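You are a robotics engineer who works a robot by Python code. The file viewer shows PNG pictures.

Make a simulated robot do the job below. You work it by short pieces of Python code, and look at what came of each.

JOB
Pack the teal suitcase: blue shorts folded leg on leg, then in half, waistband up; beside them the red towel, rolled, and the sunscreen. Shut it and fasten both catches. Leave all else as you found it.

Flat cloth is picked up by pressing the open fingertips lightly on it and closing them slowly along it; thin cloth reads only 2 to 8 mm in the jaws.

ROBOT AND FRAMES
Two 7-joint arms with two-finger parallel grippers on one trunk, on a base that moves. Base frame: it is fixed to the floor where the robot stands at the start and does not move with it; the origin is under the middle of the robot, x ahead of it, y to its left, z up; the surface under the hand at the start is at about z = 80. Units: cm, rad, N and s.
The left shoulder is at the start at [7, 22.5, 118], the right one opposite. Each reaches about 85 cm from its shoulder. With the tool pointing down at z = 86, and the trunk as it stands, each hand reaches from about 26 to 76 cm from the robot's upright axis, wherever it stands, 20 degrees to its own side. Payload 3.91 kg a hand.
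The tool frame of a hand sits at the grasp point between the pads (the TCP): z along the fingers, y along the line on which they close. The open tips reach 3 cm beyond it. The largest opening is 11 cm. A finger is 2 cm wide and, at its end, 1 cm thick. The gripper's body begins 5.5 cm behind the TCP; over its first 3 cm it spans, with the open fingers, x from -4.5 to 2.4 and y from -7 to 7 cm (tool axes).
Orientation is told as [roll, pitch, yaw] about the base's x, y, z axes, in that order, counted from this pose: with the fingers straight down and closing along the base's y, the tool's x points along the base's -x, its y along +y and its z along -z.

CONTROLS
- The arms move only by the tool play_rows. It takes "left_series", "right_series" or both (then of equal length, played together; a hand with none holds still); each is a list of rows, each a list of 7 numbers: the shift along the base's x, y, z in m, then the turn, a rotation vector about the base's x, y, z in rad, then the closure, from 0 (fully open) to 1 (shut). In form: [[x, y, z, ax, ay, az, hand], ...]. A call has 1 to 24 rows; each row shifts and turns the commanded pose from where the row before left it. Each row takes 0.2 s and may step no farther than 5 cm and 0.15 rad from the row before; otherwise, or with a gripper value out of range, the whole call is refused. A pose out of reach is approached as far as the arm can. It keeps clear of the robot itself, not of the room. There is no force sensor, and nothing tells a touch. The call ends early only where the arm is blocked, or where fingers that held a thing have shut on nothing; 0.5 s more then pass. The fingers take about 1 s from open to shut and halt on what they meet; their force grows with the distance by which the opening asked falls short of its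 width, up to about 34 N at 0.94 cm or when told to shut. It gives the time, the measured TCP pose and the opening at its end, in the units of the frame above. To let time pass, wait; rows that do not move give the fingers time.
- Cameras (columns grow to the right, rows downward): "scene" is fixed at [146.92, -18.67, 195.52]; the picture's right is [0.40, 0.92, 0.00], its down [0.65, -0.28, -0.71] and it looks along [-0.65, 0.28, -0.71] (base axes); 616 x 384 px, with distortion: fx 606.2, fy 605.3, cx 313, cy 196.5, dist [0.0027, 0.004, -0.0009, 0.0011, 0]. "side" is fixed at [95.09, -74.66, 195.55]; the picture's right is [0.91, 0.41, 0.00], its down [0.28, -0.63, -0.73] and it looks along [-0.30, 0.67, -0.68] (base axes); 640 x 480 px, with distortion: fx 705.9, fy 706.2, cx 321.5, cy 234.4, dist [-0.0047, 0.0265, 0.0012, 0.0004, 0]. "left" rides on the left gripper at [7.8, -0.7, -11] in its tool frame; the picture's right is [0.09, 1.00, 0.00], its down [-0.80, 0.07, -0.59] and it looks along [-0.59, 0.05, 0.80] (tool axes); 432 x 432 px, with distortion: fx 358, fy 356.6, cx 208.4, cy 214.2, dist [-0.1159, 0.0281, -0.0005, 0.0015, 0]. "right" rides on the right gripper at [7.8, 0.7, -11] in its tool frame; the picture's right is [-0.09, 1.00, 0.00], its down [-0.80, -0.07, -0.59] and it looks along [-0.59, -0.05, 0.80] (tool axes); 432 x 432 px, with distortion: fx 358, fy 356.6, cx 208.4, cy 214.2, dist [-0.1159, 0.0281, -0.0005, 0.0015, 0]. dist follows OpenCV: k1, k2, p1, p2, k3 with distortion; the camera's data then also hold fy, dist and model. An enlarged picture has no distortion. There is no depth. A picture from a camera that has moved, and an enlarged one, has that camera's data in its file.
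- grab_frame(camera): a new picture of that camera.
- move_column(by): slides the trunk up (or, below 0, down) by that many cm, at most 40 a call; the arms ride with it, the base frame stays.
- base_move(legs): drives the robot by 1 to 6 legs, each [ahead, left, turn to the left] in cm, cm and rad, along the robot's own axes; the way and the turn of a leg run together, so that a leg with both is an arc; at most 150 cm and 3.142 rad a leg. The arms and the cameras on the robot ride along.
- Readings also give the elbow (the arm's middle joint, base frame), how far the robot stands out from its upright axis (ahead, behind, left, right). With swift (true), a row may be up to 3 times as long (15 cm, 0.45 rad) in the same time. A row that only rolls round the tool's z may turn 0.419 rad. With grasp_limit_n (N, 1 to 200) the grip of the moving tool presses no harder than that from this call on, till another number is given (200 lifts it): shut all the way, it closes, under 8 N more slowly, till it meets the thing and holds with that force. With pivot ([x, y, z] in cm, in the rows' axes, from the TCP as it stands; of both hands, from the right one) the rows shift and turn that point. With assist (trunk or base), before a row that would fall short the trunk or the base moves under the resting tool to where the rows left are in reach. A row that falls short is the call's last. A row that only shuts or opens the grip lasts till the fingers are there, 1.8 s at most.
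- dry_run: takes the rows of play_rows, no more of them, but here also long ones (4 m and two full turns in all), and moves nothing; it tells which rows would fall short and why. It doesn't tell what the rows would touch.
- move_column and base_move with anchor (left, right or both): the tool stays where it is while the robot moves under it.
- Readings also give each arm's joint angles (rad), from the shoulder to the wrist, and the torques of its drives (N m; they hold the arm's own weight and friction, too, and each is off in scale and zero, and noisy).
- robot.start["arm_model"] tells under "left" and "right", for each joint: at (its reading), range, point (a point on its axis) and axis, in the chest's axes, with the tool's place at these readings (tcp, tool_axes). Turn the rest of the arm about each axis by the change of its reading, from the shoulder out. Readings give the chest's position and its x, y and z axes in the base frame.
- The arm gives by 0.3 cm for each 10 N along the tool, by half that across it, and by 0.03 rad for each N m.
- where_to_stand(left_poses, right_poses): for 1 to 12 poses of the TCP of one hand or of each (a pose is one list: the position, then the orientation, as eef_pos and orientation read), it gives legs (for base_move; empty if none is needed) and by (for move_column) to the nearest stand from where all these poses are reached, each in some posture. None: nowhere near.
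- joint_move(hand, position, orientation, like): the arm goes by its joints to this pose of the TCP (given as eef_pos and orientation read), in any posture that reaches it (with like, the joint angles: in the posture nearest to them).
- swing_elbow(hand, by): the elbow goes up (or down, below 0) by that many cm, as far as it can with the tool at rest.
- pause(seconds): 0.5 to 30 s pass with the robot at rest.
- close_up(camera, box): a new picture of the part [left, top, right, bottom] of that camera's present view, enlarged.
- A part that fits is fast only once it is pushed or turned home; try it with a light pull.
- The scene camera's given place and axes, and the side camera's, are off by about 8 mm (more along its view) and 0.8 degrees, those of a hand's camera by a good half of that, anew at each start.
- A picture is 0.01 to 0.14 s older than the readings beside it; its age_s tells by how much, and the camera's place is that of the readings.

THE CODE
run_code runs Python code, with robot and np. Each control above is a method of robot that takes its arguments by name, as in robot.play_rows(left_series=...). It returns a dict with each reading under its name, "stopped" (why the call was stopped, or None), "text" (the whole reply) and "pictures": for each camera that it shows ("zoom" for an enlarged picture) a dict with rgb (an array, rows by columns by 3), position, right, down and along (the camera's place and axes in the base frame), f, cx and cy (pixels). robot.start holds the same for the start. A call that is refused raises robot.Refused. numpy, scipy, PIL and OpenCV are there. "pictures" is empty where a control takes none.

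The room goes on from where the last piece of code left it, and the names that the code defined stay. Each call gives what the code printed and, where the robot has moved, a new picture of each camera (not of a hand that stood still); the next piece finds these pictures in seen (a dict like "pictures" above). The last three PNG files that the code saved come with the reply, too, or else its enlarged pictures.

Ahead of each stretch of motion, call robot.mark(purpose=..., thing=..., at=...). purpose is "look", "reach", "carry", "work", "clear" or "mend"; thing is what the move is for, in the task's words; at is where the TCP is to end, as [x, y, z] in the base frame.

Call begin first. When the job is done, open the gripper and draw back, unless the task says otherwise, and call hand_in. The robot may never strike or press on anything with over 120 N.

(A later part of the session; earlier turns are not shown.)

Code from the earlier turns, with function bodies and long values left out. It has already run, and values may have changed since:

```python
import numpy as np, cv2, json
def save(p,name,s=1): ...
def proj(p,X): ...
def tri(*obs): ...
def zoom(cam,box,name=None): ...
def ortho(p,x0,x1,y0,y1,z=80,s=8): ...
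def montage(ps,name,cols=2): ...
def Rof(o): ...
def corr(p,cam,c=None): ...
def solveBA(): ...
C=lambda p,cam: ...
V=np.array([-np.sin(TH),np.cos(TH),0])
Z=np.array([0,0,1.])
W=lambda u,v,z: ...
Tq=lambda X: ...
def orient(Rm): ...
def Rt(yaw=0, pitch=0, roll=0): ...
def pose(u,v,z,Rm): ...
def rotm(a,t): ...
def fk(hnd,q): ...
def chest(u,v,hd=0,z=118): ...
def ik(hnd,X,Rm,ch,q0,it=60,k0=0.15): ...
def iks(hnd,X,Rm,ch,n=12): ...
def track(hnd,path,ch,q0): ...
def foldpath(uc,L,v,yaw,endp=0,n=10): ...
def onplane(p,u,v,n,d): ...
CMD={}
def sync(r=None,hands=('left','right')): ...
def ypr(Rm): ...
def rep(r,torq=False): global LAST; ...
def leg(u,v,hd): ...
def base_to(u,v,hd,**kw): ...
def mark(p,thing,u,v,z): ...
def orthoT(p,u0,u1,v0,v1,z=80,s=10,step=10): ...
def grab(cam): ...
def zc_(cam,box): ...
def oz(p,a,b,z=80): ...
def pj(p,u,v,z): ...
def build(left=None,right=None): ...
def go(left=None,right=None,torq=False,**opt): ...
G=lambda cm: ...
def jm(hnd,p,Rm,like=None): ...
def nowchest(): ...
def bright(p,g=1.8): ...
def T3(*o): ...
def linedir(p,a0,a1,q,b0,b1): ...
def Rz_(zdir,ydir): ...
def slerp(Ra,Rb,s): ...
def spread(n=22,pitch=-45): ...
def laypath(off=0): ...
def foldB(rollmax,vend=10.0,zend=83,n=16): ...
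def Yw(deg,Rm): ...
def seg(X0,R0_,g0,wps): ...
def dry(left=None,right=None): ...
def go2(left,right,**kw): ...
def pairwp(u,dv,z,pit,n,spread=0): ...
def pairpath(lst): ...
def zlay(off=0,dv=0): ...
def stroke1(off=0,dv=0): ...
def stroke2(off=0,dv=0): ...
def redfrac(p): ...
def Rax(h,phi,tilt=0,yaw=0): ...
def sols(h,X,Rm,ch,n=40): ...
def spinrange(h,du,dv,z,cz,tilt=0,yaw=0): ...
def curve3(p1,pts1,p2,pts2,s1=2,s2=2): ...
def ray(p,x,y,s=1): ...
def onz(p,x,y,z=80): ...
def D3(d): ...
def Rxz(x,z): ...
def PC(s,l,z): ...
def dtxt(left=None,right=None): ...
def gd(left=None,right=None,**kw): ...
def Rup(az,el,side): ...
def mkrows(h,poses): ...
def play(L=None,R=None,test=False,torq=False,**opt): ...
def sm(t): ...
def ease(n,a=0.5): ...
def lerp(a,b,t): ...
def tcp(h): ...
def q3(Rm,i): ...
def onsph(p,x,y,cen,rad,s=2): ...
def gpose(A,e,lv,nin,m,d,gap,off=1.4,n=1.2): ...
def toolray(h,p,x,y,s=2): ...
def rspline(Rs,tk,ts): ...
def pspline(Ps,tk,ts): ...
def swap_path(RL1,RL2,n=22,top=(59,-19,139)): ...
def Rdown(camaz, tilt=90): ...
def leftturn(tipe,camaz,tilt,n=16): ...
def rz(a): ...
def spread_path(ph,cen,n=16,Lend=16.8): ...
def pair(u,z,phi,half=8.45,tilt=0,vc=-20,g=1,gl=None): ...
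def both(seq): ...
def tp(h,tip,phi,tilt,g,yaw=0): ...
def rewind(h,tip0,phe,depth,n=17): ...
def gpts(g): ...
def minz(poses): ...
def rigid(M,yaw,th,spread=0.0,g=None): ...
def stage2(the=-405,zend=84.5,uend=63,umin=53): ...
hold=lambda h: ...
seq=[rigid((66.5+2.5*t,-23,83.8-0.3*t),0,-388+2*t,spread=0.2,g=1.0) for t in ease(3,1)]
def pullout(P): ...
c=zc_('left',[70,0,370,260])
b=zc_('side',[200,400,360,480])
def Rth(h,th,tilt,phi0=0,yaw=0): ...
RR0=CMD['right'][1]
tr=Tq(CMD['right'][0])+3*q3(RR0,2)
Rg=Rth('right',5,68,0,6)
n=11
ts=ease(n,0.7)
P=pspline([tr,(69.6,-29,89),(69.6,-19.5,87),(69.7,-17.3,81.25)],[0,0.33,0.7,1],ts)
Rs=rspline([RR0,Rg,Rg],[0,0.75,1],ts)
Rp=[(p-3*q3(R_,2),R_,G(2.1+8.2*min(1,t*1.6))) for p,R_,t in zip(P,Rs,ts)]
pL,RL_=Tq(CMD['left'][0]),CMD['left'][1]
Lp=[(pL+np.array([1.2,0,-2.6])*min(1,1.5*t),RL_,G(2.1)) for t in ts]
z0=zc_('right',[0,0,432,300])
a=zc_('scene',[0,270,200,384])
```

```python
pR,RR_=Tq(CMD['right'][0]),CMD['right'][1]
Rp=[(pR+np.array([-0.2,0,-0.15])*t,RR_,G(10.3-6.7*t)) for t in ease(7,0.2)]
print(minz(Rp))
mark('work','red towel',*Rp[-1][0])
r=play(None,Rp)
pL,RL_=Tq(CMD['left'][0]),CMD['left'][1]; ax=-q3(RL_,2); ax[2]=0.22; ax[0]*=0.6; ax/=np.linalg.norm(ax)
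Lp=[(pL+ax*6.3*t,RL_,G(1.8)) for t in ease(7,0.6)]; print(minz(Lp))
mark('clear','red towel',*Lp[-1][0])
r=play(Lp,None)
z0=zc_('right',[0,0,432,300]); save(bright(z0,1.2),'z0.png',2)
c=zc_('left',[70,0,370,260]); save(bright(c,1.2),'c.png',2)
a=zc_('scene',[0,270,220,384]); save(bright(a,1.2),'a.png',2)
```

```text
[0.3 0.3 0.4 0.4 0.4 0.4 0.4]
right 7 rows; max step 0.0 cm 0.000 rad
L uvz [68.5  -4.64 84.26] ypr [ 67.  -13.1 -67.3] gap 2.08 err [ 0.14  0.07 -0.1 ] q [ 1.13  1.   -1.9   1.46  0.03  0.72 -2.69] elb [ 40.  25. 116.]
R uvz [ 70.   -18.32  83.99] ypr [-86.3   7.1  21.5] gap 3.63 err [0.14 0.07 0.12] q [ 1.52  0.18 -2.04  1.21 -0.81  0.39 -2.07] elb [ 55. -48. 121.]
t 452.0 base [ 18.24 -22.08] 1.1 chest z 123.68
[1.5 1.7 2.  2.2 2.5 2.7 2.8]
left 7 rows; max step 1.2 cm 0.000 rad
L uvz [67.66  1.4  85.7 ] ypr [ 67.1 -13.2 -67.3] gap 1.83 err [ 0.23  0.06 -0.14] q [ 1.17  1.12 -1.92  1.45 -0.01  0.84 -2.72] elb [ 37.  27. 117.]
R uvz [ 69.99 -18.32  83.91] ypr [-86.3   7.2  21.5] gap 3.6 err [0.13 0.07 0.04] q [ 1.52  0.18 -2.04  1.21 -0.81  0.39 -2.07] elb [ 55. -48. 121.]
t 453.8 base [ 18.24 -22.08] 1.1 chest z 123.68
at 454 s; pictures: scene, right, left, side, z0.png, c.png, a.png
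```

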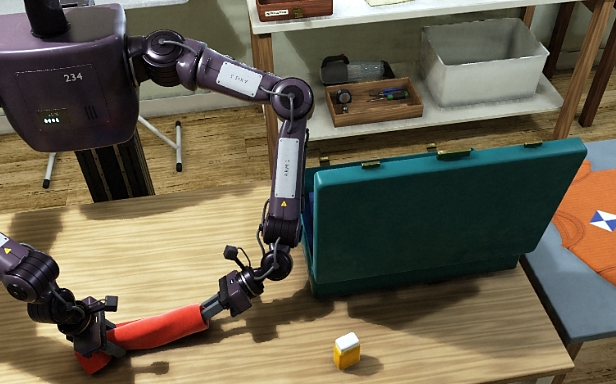

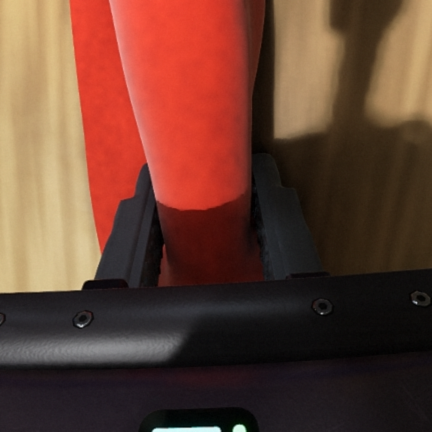

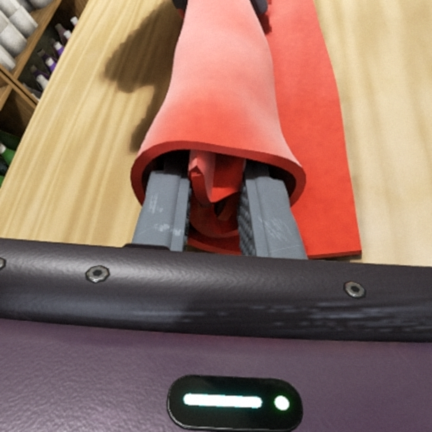

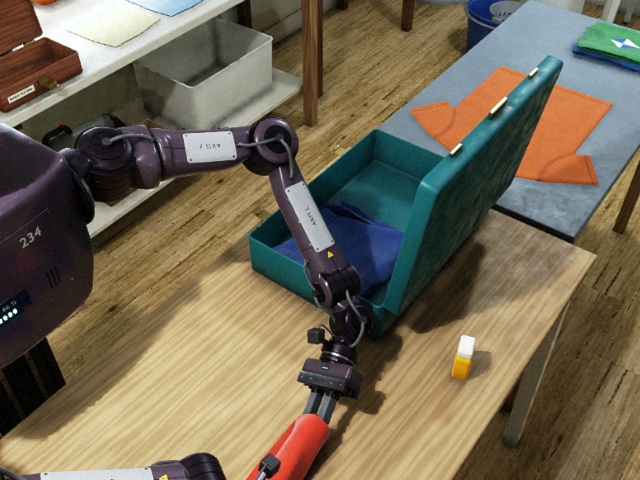

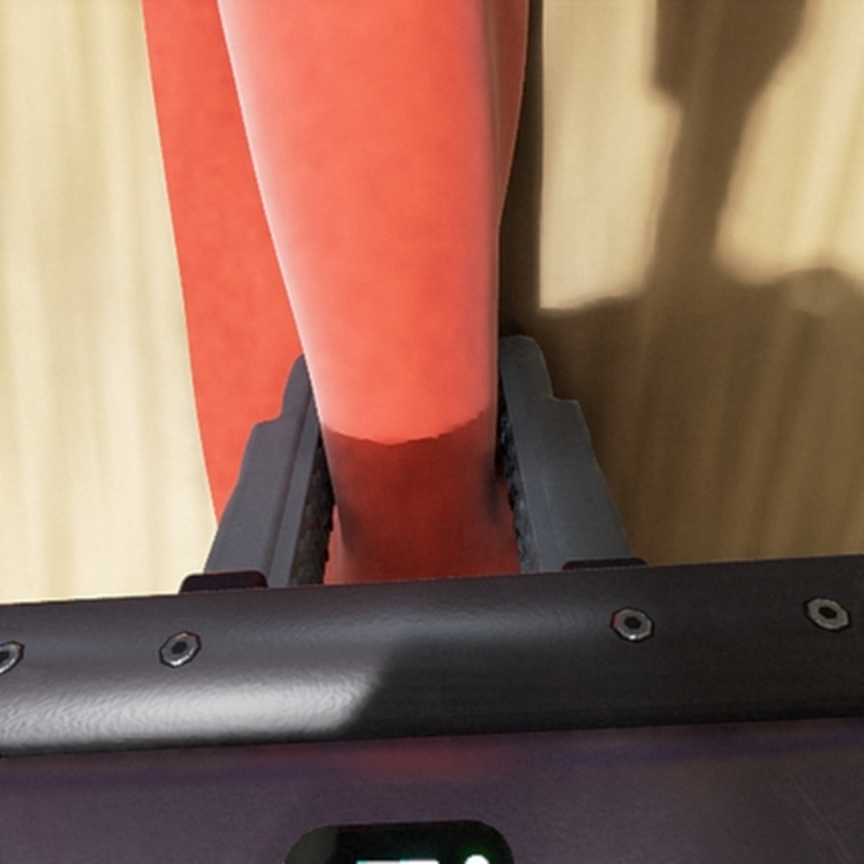

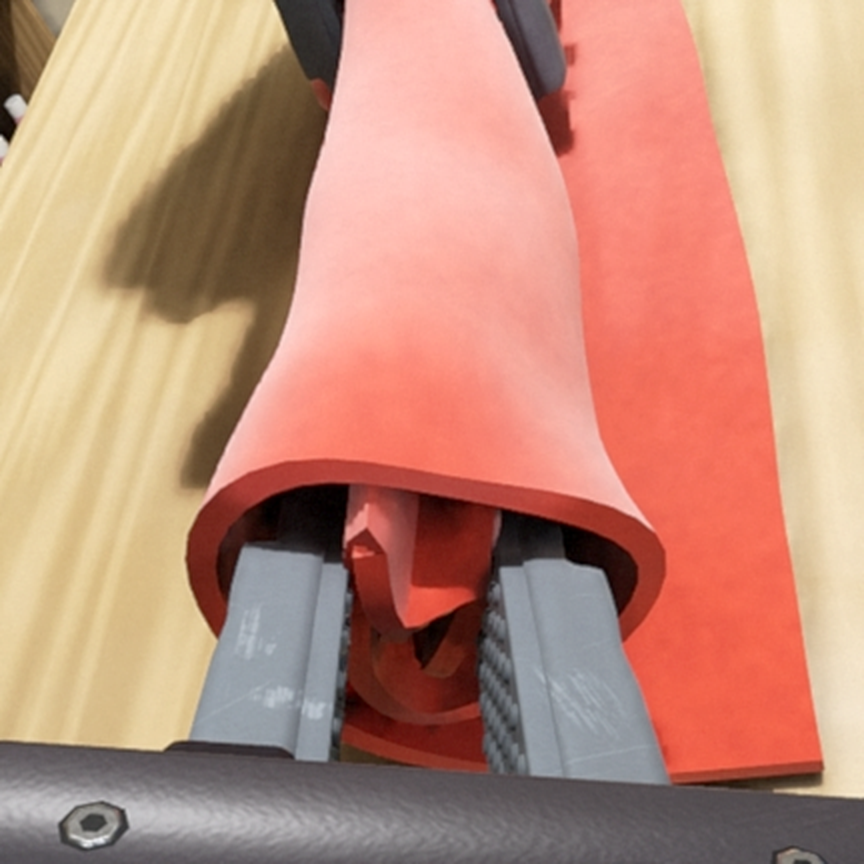

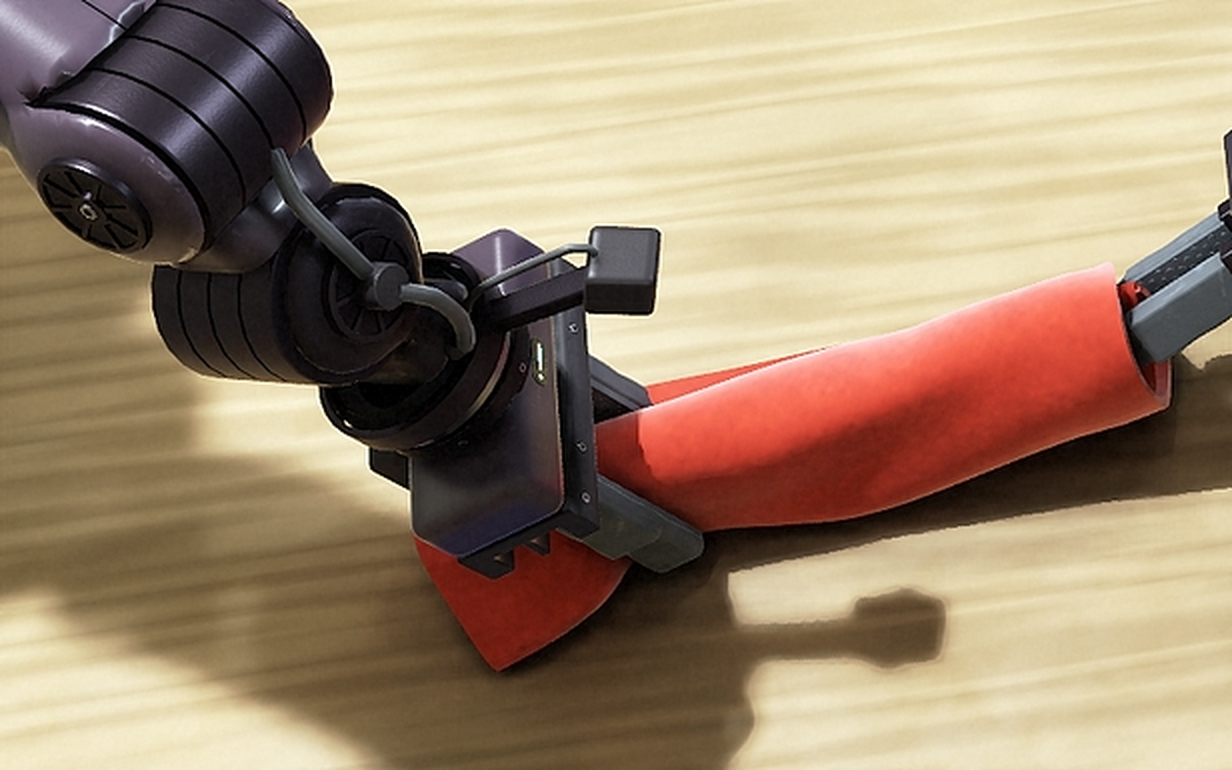

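```python
pR,RR_=Tq(CMD['right'][0]),CMD['right'][1]; pL,RL_=Tq(CMD['left'][0]),CMD['left'][1]
Rp=[(pR,RR_,G(3.1)),(pR,RR_,G(2.7))]+[(pR+np.array([0.5,-5,0.2])*t,RR_,G(2.7)) for t in ease(7,0.6)]
Lp=[(pL+np.array([0,-0.2,-0.7]),RL_,G(2.3)),(pL+np.array([0,-0.4,-1.4]),RL_,G(2.5))]+[(pL+np.array([0,-0.4,-1.5]),RL_,G(2.5))]*7
print(minz(Rp),minz(Lp))
mark('mend','red towel',*Rp[-1][0])
r=play(Lp,Rp)
c=zc_('left',[70,0,370,260]); save(bright(c,1.2),'c.png',2)
a=zc_('scene',[0,270,220,384]); save(bright(a,1.2),'a.png',2)
```

```text
[0.5 0.5 0.5 0.5 0.6 0.6 0.6 0.7 0.7] [2.1 1.4 1.3 1.3 1.3 1.3 1.3 1.3 1.3]
left 9 rows; max step 0.7 cm 0.000 rad
right 9 rows; max step 0.9 cm 0.000 rad
L uvz [67.63  1.02 84.23] ypr [ 67.2 -13.1 -67.4] gap 2.54 err [ 0.19  0.07 -0.11] q [ 1.13  1.09 -1.91  1.41  0.02  0.85 -2.72] elb [ 38.  26. 116.]
R uvz [ 70.44 -23.32  84.07] ypr [-86.2   6.7  21.3] gap 2.7 err [ 0.09  0.07 -0.  ] q [ 1.55  0.31 -2.06  1.29 -0.81  0.39 -2.13] elb [ 55. -52. 122.]
t 456.1 base [ 18.24 -22.08] 1.1 chest z 123.68
at 456 s; pictures: scene, right, left, side, c.png, a.png
```

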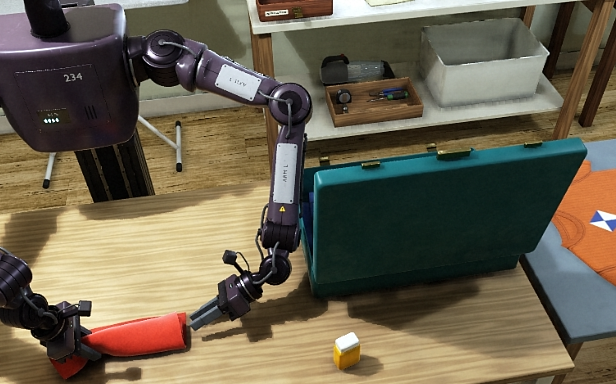

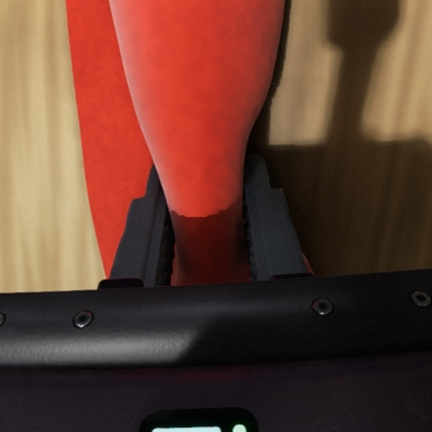

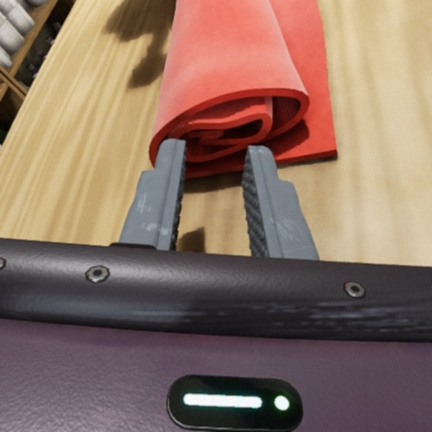

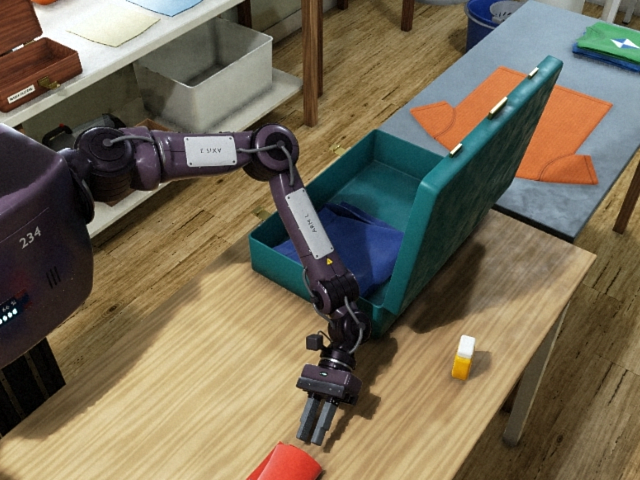

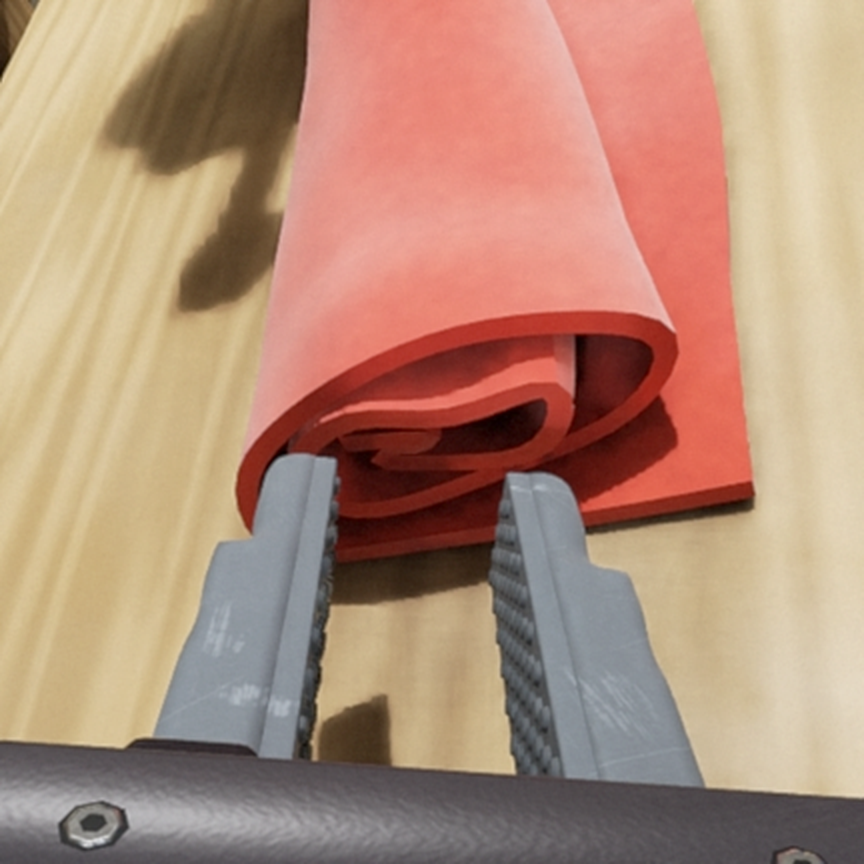

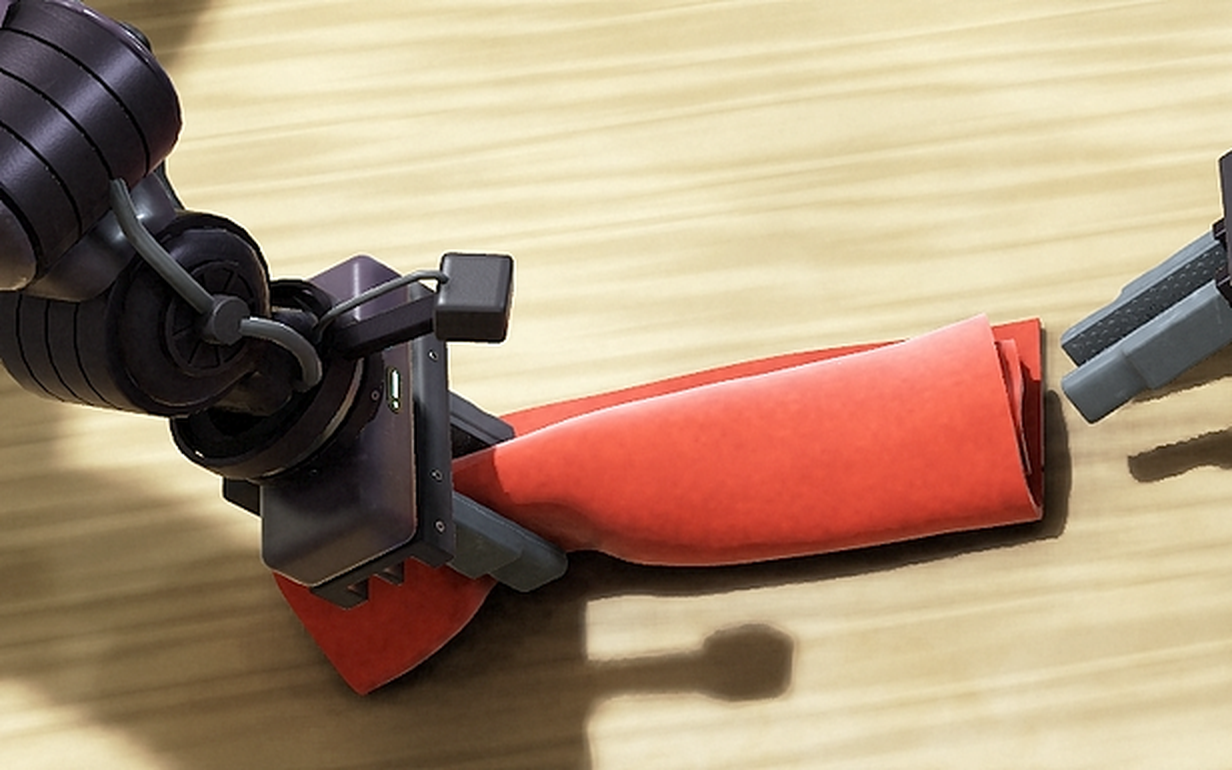

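```python
for x,y in [(700,563),(860,548),(1035,520)]: print('far',oz(a,x/2,y/2,81.3),end=' ')
print(); print('L near',T3((c,668,325,2),(a,987,315,2)),'tail',oz(a,1040/2,320/2,80.4),oz(a,760/2,362/2,80.4),oz(a,520/2,410/2,80.4))
for x,y in [(560,50),(600,160),(630,250)]: print('near sil',oz(c,x/2,y/2,83),end=' ')
RL0=CMD['left'][1]; tl=Tq(CMD['left'][0])+3*q3(RL0,2); Rg=Rth('left',3,45,0,3)
n=9; ts=ease(n,0.7); P=pspline([tl,(68.6,-3.5,86.2),(69.0,-9.5,85.8),(69.2,-12.3,81.35)],[0,0.3,0.62,1],ts)
Rs=rspline([RL0,Rg,Rg],[0,0.7,1],ts)
Lp=[(p-3*q3(R_,2),R_,G(2.5+7.7*min(1,t*1.7))) for p,R_,t in zip(P,Rs,ts)]
print(minz(Lp)); play(Lp,None,test=True)
```

```text
far [ 72.83 -16.13  81.3 ] far [ 73.29 -10.09  81.3 ] far [73.28 -3.43 81.3 ] 
L near (array([64.35, -4.97, 82.83]), [0.13, 0.13]) tail [63.35 -3.14 80.4 ] [ 63.31 -14.38  80.4 ] [ 63.87 -23.81  80.4 ]
near sil [ 66.1  -13.64  83.  ] near sil [65.31 -9.62 83.  ] near sil [64.82 -6.93 83.  ] [2.2 3.4 4.3 4.6 4.9 4.2 2.8 1.3 0.3]
left 9 rows; max step 3.4 cm 0.131 rad
every row is in reach
at 456 s; pictures: scene, side
```

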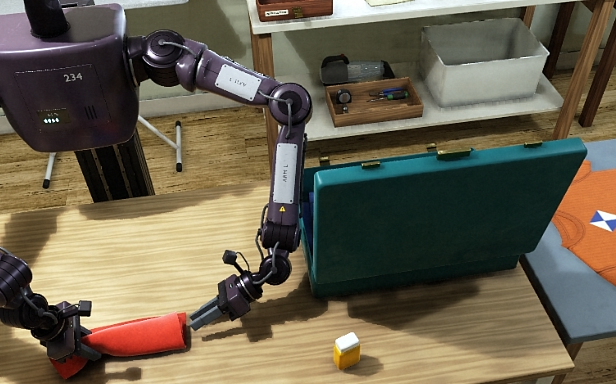

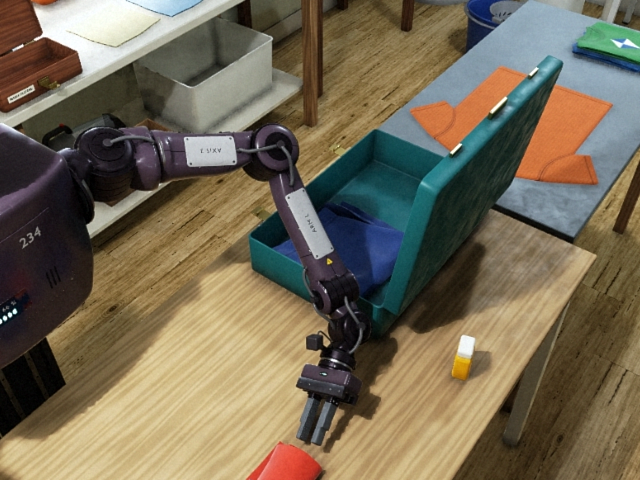

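```python
P=pspline([tl,(68.8,-3.5,86.2),(69.2,-9.8,85.8),(69.3,-12.6,81.35)],[0,0.3,0.62,1],ts)
Lp=[(p-3*q3(R_,2),R_,G(2.5+7.9*min(1,t*1.7))) for p,R_,t in zip(P,Rs,ts)]
pe=Lp[-1][0]; Lc=[(pe+np.array([0.1,0,-0.1])*t,Rg,G(10.4-7.4*t)) for t in ease(7,0.2)]
print(minz(Lp+Lc)); assert minz(Lp+Lc).min()>0.15
mark('reach','red towel',*pe)
r=play(Lp+Lc,None)
c=zc_('left',[30,0,400,280]); save(bright(c,1.2),'c.png',2)
a=zc_('scene',[0,270,220,384]); save(bright(a,1.2),'a.png',2)
```

```text
[2.1 3.4 4.3 4.6 4.9 4.2 2.7 1.2 0.3 0.3 0.3 0.3 0.3 0.3 0.4 0.4]
left 16 rows; max step 3.6 cm 0.131 rad
L uvz [ 69.62 -10.46  83.29] ypr [ 94.2   0.  -45.4] gap 3.1 err [ 0.22  0.02 -0.08] q [ 1.35  0.76 -1.93  1.42 -0.52  0.53 -2.3 ] elb [ 47.  20. 118.]
R uvz [ 70.43 -23.35  84.1 ] ypr [-86.2   6.7  21.3] gap 2.7 err [0.07 0.04 0.03] q [ 1.55  0.31 -2.06  1.29 -0.81  0.39 -2.13] elb [ 55. -52. 122.]
t 460.8 base [ 18.24 -22.08] 1.1 chest z 123.68
at 461 s; pictures: scene, left, side, c.png, a.png
```

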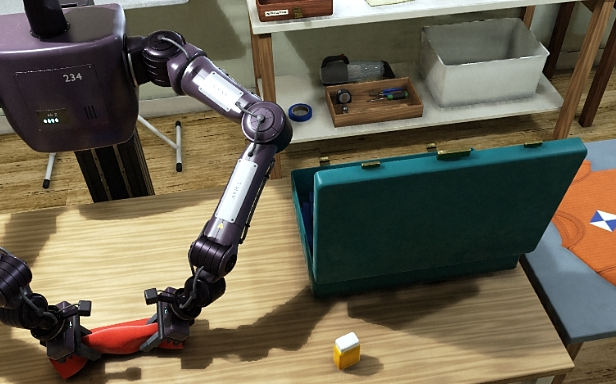

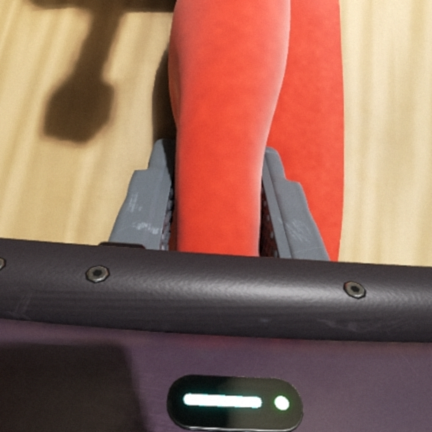

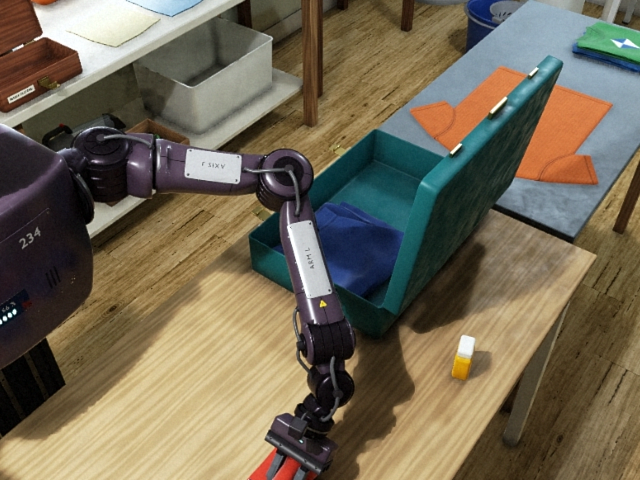

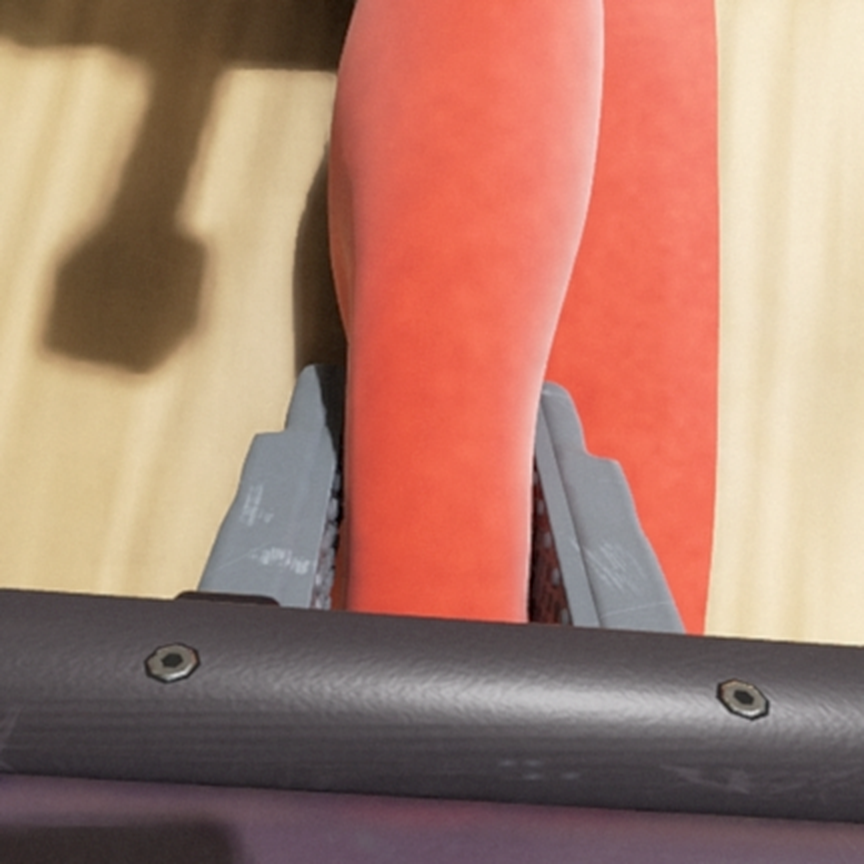

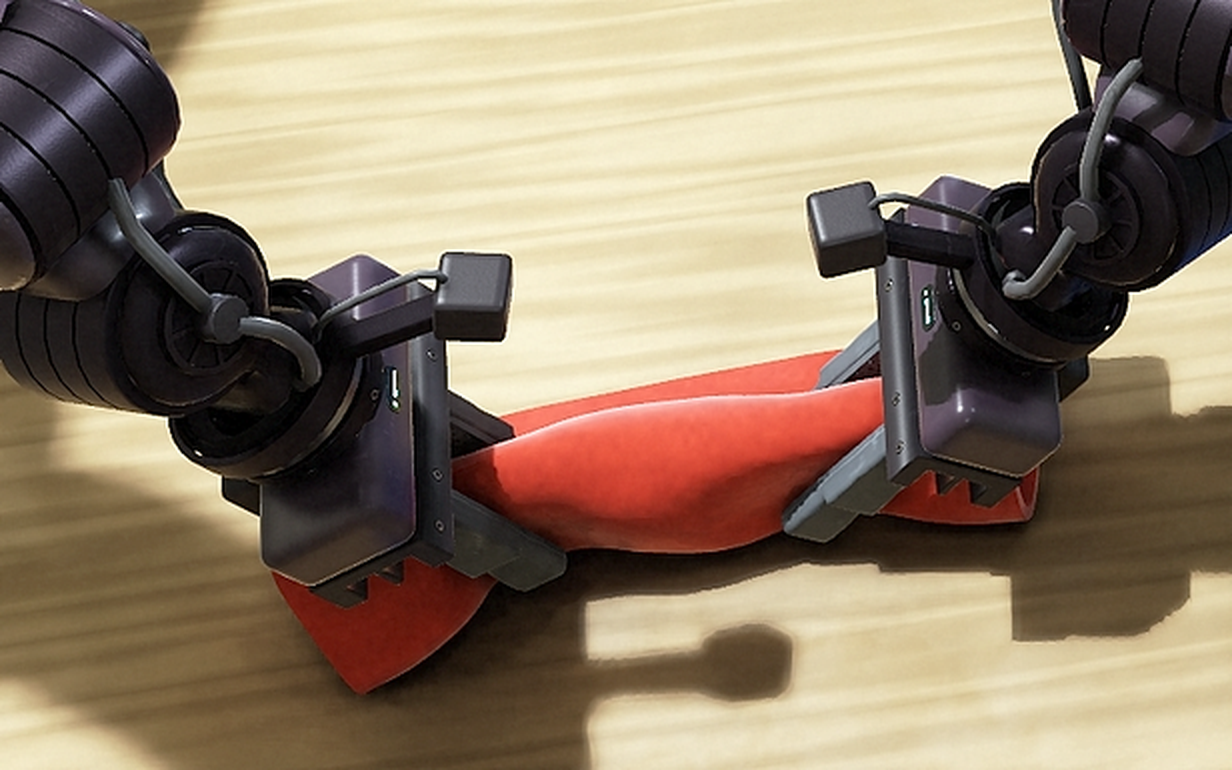

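```python
G0={h:(Tq(CMD[h][0]),CMD[h][1]) for h in ('left','right')}; gL,gR=G(2.9),G(2.7)
tl=G0['left'][0]+3*q3(G0['left'][1],2); tr=G0['right'][0]+3*q3(G0['right'][1],2)
M0=(tl+tr)/2; M0[2]=82.6; yaw0=3.0; dv=np.array([-np.sin(np.radians(yaw0)),np.cos(np.radians(yaw0)),0]); print(tl,tr,M0)
seq=[]
for t in ease(11,0.7):
    l_,r_=rigid(M0+np.array([-2.6*t,0,0]),3,-66*t)
    l_=(l_[0],l_[1],gL); r_=(r_[0],r_[1],gR)
    dz=max(0,0.35+0.45*min(1,4*t)-min(minz([l_])[0],minz([r_])[0]))
    seq.append(((l_[0]+[0,0,dz],l_[1],gL),(r_[0]+[0,0,dz],r_[1],gR))); print(round(dz,1),end=' ')
Lp,Rp=both(seq); print(minz(Lp),minz(Rp))
play(Lp,Rp,test=True)
```

```text
[ 69.4  -12.6   81.25] [ 70.  -22.3  81.3] [ 69.7  -17.45  82.6 ]
0 0.3 0.6 1.0 1.2 1.3 1.4 1.6 2.3 2.8 3.1 [0.5 0.6 0.7 0.8 0.8 0.8 0.8 0.8 0.8 0.8 0.8] [0.8 1.1 1.2 1.4 1.4 1.3 1.3 1.5 2.1 2.7 2.7]
left 11 rows; max step 0.7 cm 0.141 rad
right 11 rows; max step 0.7 cm 0.141 rad
left hand would fall short: row 11 (row 11: joint 3, 7 at its end (1 is at the shoulder); short by 0.3 cm and 0.052 rad; another posture of the arm reaches the last pose; with assist the robot looks for a place from which the rows are in reach)
at 461 s; pictures: scene, side
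```

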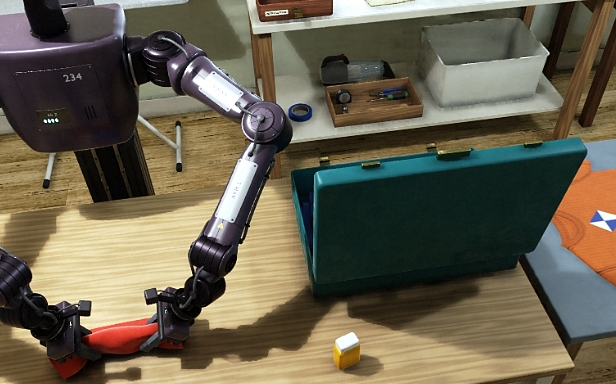

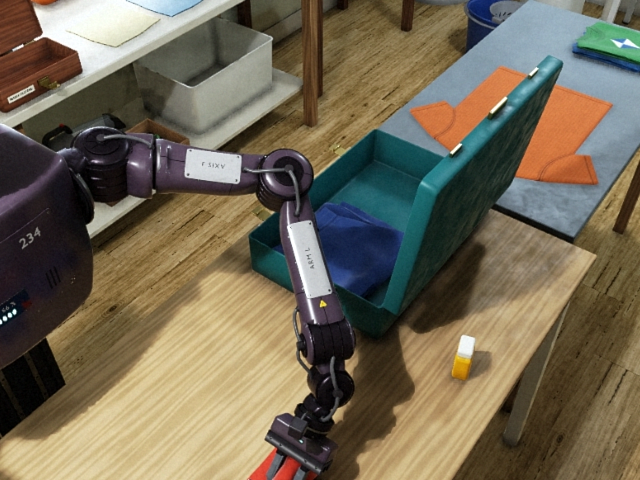

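```python
seq=[]
for t in ease(10,0.7):
    l_,r_=rigid(M0+np.array([-2.3*t,0,0]),3,-58*t)
    l_=(l_[0],l_[1],gL); r_=(r_[0],r_[1],gR)
    dz=max(0,0.35+0.45*min(1,4*t)-min(minz([l_])[0],minz([r_])[0]))
    seq.append(((l_[0]+[0,0,dz],l_[1],gL),(r_[0]+[0,0,dz],r_[1],gR)))
Lp,Rp=both(seq)
mark('work','red towel',*Lp[-1][0])
r=play(Lp,Rp)
a=zc_('scene',[0,270,220,384]); save(bright(a,1.2),'a.png',2)
c=zc_('left',[30,0,400,280]); save(bright(c,1.2),'c.png',2)
```

```text
left 10 rows; max step 0.5 cm 0.135 rad
right 10 rows; max step 0.6 cm 0.135 rad
STOP stopped in row 4 (left hand): the held thing left the tool; the commanded pose is now the measured one []
STOPPED: stopped in row 4 (left hand): the held thing left the tool; the commanded pose is now the measured one
L uvz [ 68.73 -10.51  84.09] ypr [ 81.6 -12.4 -45.7] gap 2.98 err [0. 0. 0.] q [ 1.32  0.9  -1.94  1.65 -0.33  0.26 -2.48] elb [ 43.  23. 118.]
R uvz [ 69.39 -23.4   84.9 ] ypr [-79.6  -9.4  22.5] gap 2.67 err [0. 0. 0.] q [ 1.57  0.46 -2.07  1.62 -0.65 -0.02 -2.13] elb [ 53. -56. 123.]
t 462.1 base [ 18.24 -22.08] 1.1 chest z 123.68
at 462 s; pictures: scene, right, left, side, a.png, c.png
```

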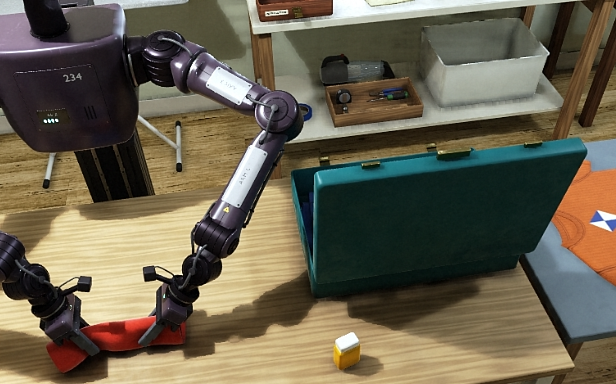

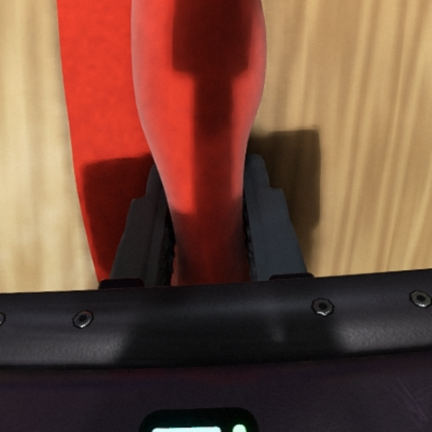

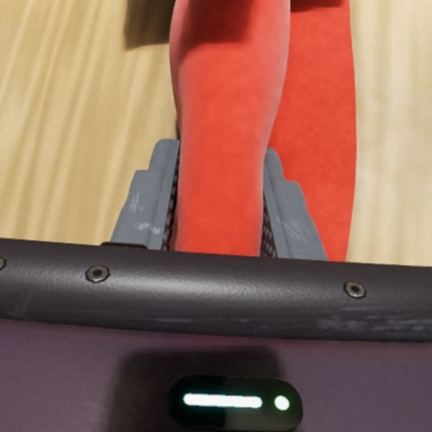

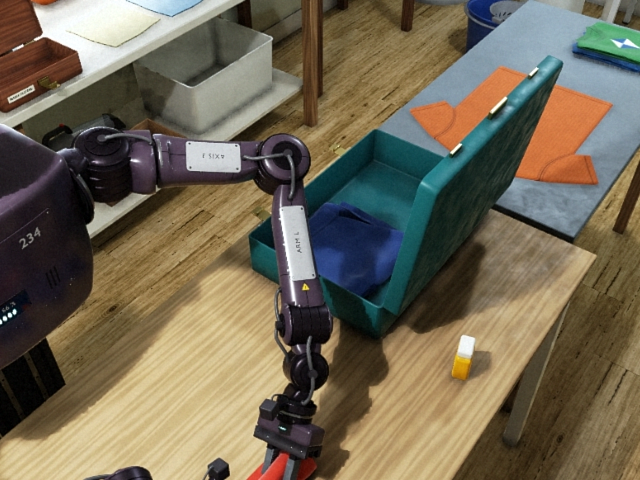

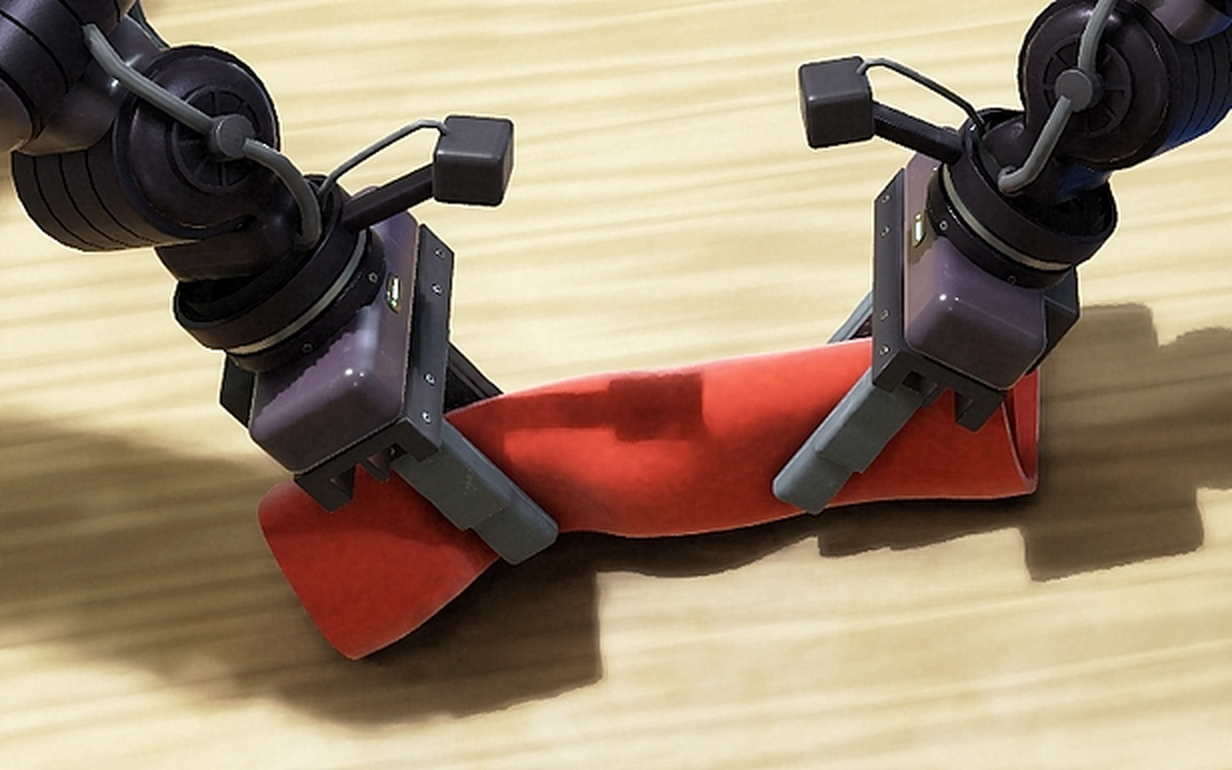

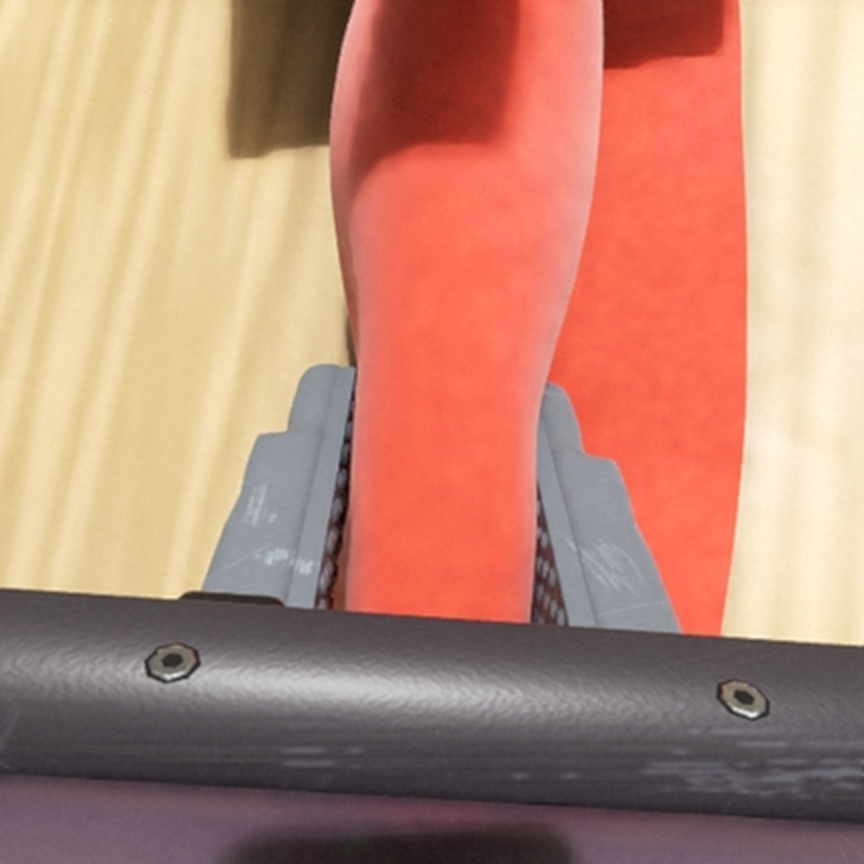

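```python
r=play(Lp[4:],Rp[4:])
a=zc_('scene',[0,270,220,384]); save(bright(a,1.2),'a.png',2)
c=zc_('left',[30,0,400,280]); save(bright(c,1.2),'c.png',2)
```

```text
left 6 rows; max step 1.0 cm 0.199 rad
right 6 rows; max step 1.0 cm 0.199 rad
Traceback (most recent call last):
  File "code180", line 1, in <module>
    r=play(Lp[4:],Rp[4:])
  File "code123", line 17, in play
    r=robot.play_rows(**{h+'_series':s[i:i+m] for h,s in ser.items()},**opt)
Refused: row 1 steps farther than a row can; nothing moved
at 462 s; pictures: scene, side
```

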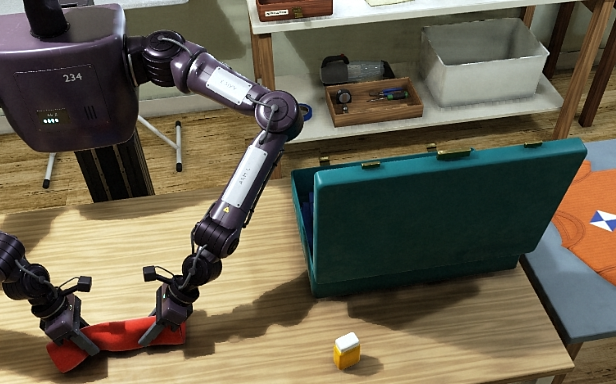

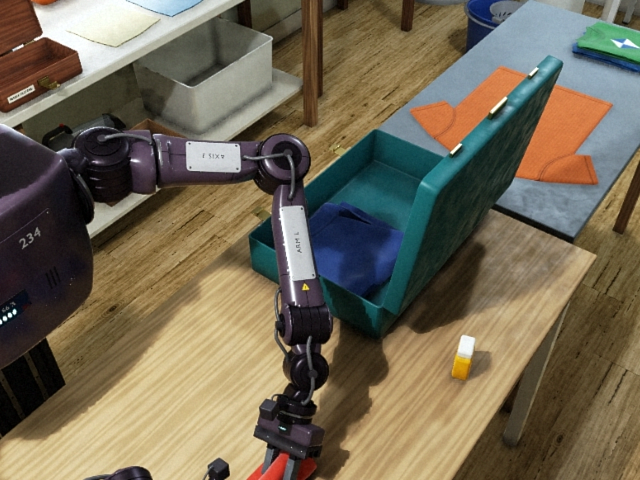

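```python
r=play(Lp[3:],Rp[3:])
a=zc_('scene',[0,270,220,384]); save(bright(a,1.2),'a.png',2)
c=zc_('left',[30,0,400,280]); save(bright(c,1.2),'c.png',2)
```

```text
left 7 rows; max step 0.5 cm 0.135 rad
right 7 rows; max step 0.5 cm 0.135 rad
L uvz [ 66.36 -10.54  85.39] ypr [ 46.6 -38.  -59. ] gap 3.01 err [-0.06 -0.03  0.03] q [ 1.39  0.92 -2.43  1.85  0.56 -0.1  -3.02] elb [ 43.  24. 119.]
R uvz [ 66.64 -23.49  86.05] ypr [-57.7 -45.2  35.6] gap 2.67 err [-0.01 -0.02  0.08] q [ 1.51  0.54 -2.39  1.96  0.25 -0.83 -2.74] elb [ 52. -58. 121.]
t 464.0 base [ 18.24 -22.08] 1.1 chest z 123.66
at 464 s; pictures: scene, right, left, side, a.png, c.png
```

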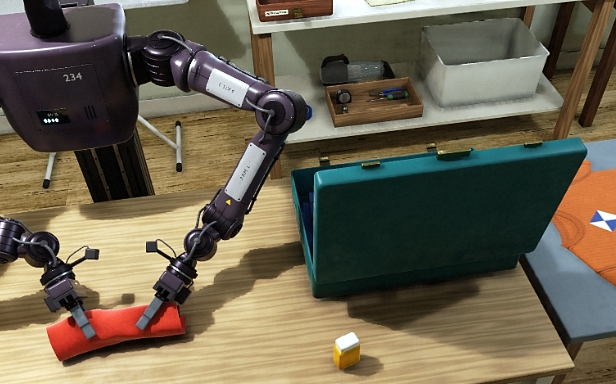

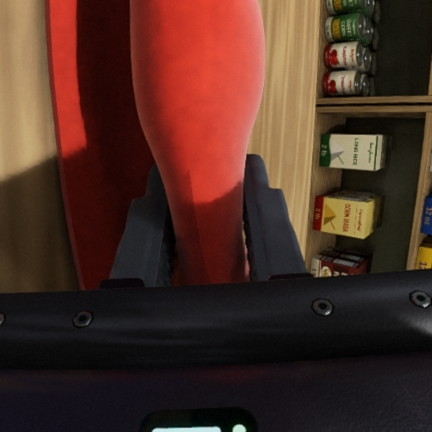

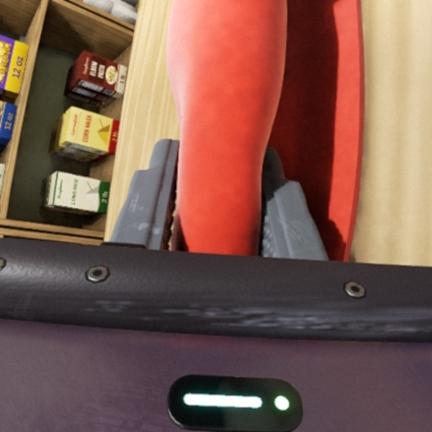

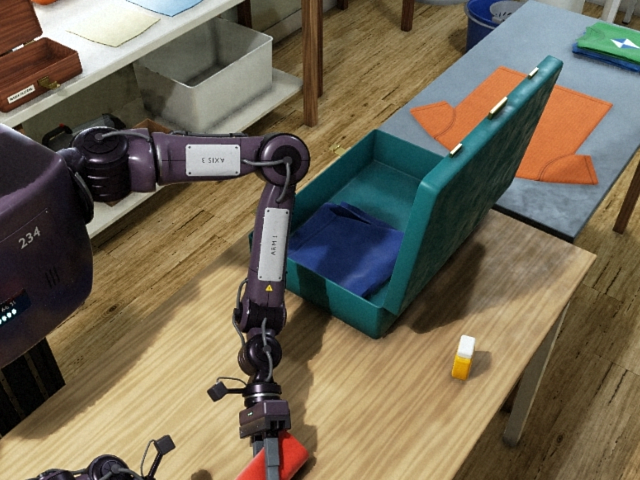

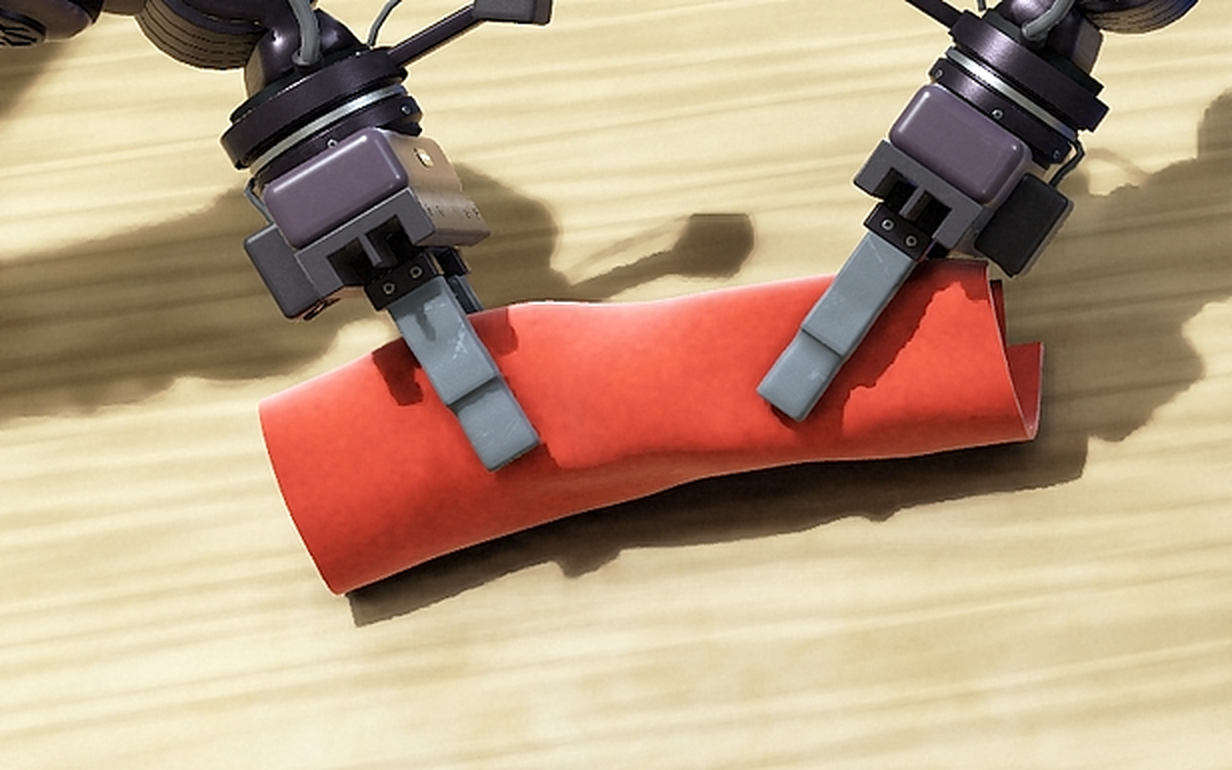

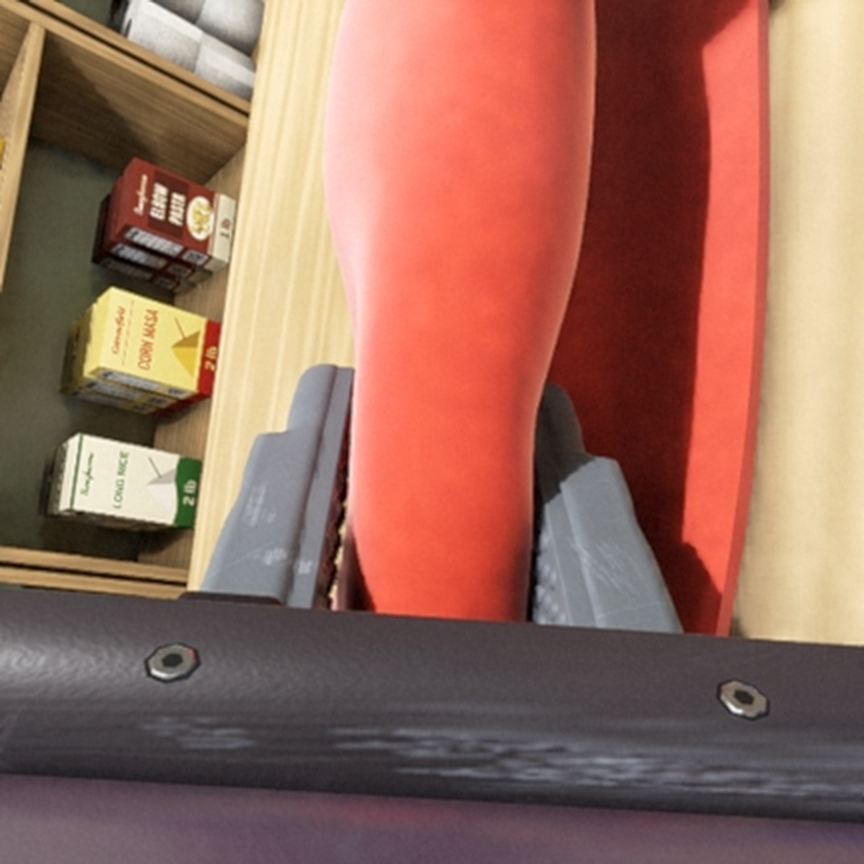

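```python
pL,RL_=Tq(CMD['left'][0]),CMD['left'][1]; yv=q3(RL_,1); yv*=np.sign(yv[2]); ax=-q3(RL_,2)
Lp=[(pL+yv*0.75*t,RL_,G(2.9+2.0*t)) for t in (0.35,0.7,1)]
p1=Lp[-1][0]
Lp+=[(p1+ax*6.5*t,RL_,G(4.9)) for t in ease(5,0.4)]
t1=Lp[-1][0]+3*q3(RL_,2); Rg=Rth('left',4,70,0,3)
ts=ease(11,0.7); P=pspline([t1,t1+np.array([-0.3,0.5,3.5]),(66.5,-13.5,91),(67.8,-16.3,89.5)],[0,0.25,0.7,1],ts)
Lp+=[(p-3*q3(R_,2),R_,G(4.9+5.7*min(1,1.4*t))) for p,R_,t in zip(P,rspline([RL_,Rg],[0,1],ts),ts)]
print(minz(Lp),t1)
play(Lp+[(np.array([67.8,-16.9,81.4])-3*q3(Rg,2),Rg,0.1)],None,test=True)
```

```text
[1.1 1.3 1.5 1.9 2.5 3.1 3.7 4.1 4.9 6.2 7.3 7.6 7.9 8.4 8.9 9.4 9.6 9.2
 8.7] [64.69 -8.12 87.4 ]
left 20 rows; max step 8.1 cm 0.136 rad
left hand would fall short: row 6, 7, 8, 9 (row 6: joint 3, 7 at its end (1 is at the shoulder); short by 0.8 cm and 0.0 rad; another posture of the arm reaches the last pose; with assist the robot looks for a place from which the rows are in reach)
at 464 s; pictures: scene, side
```

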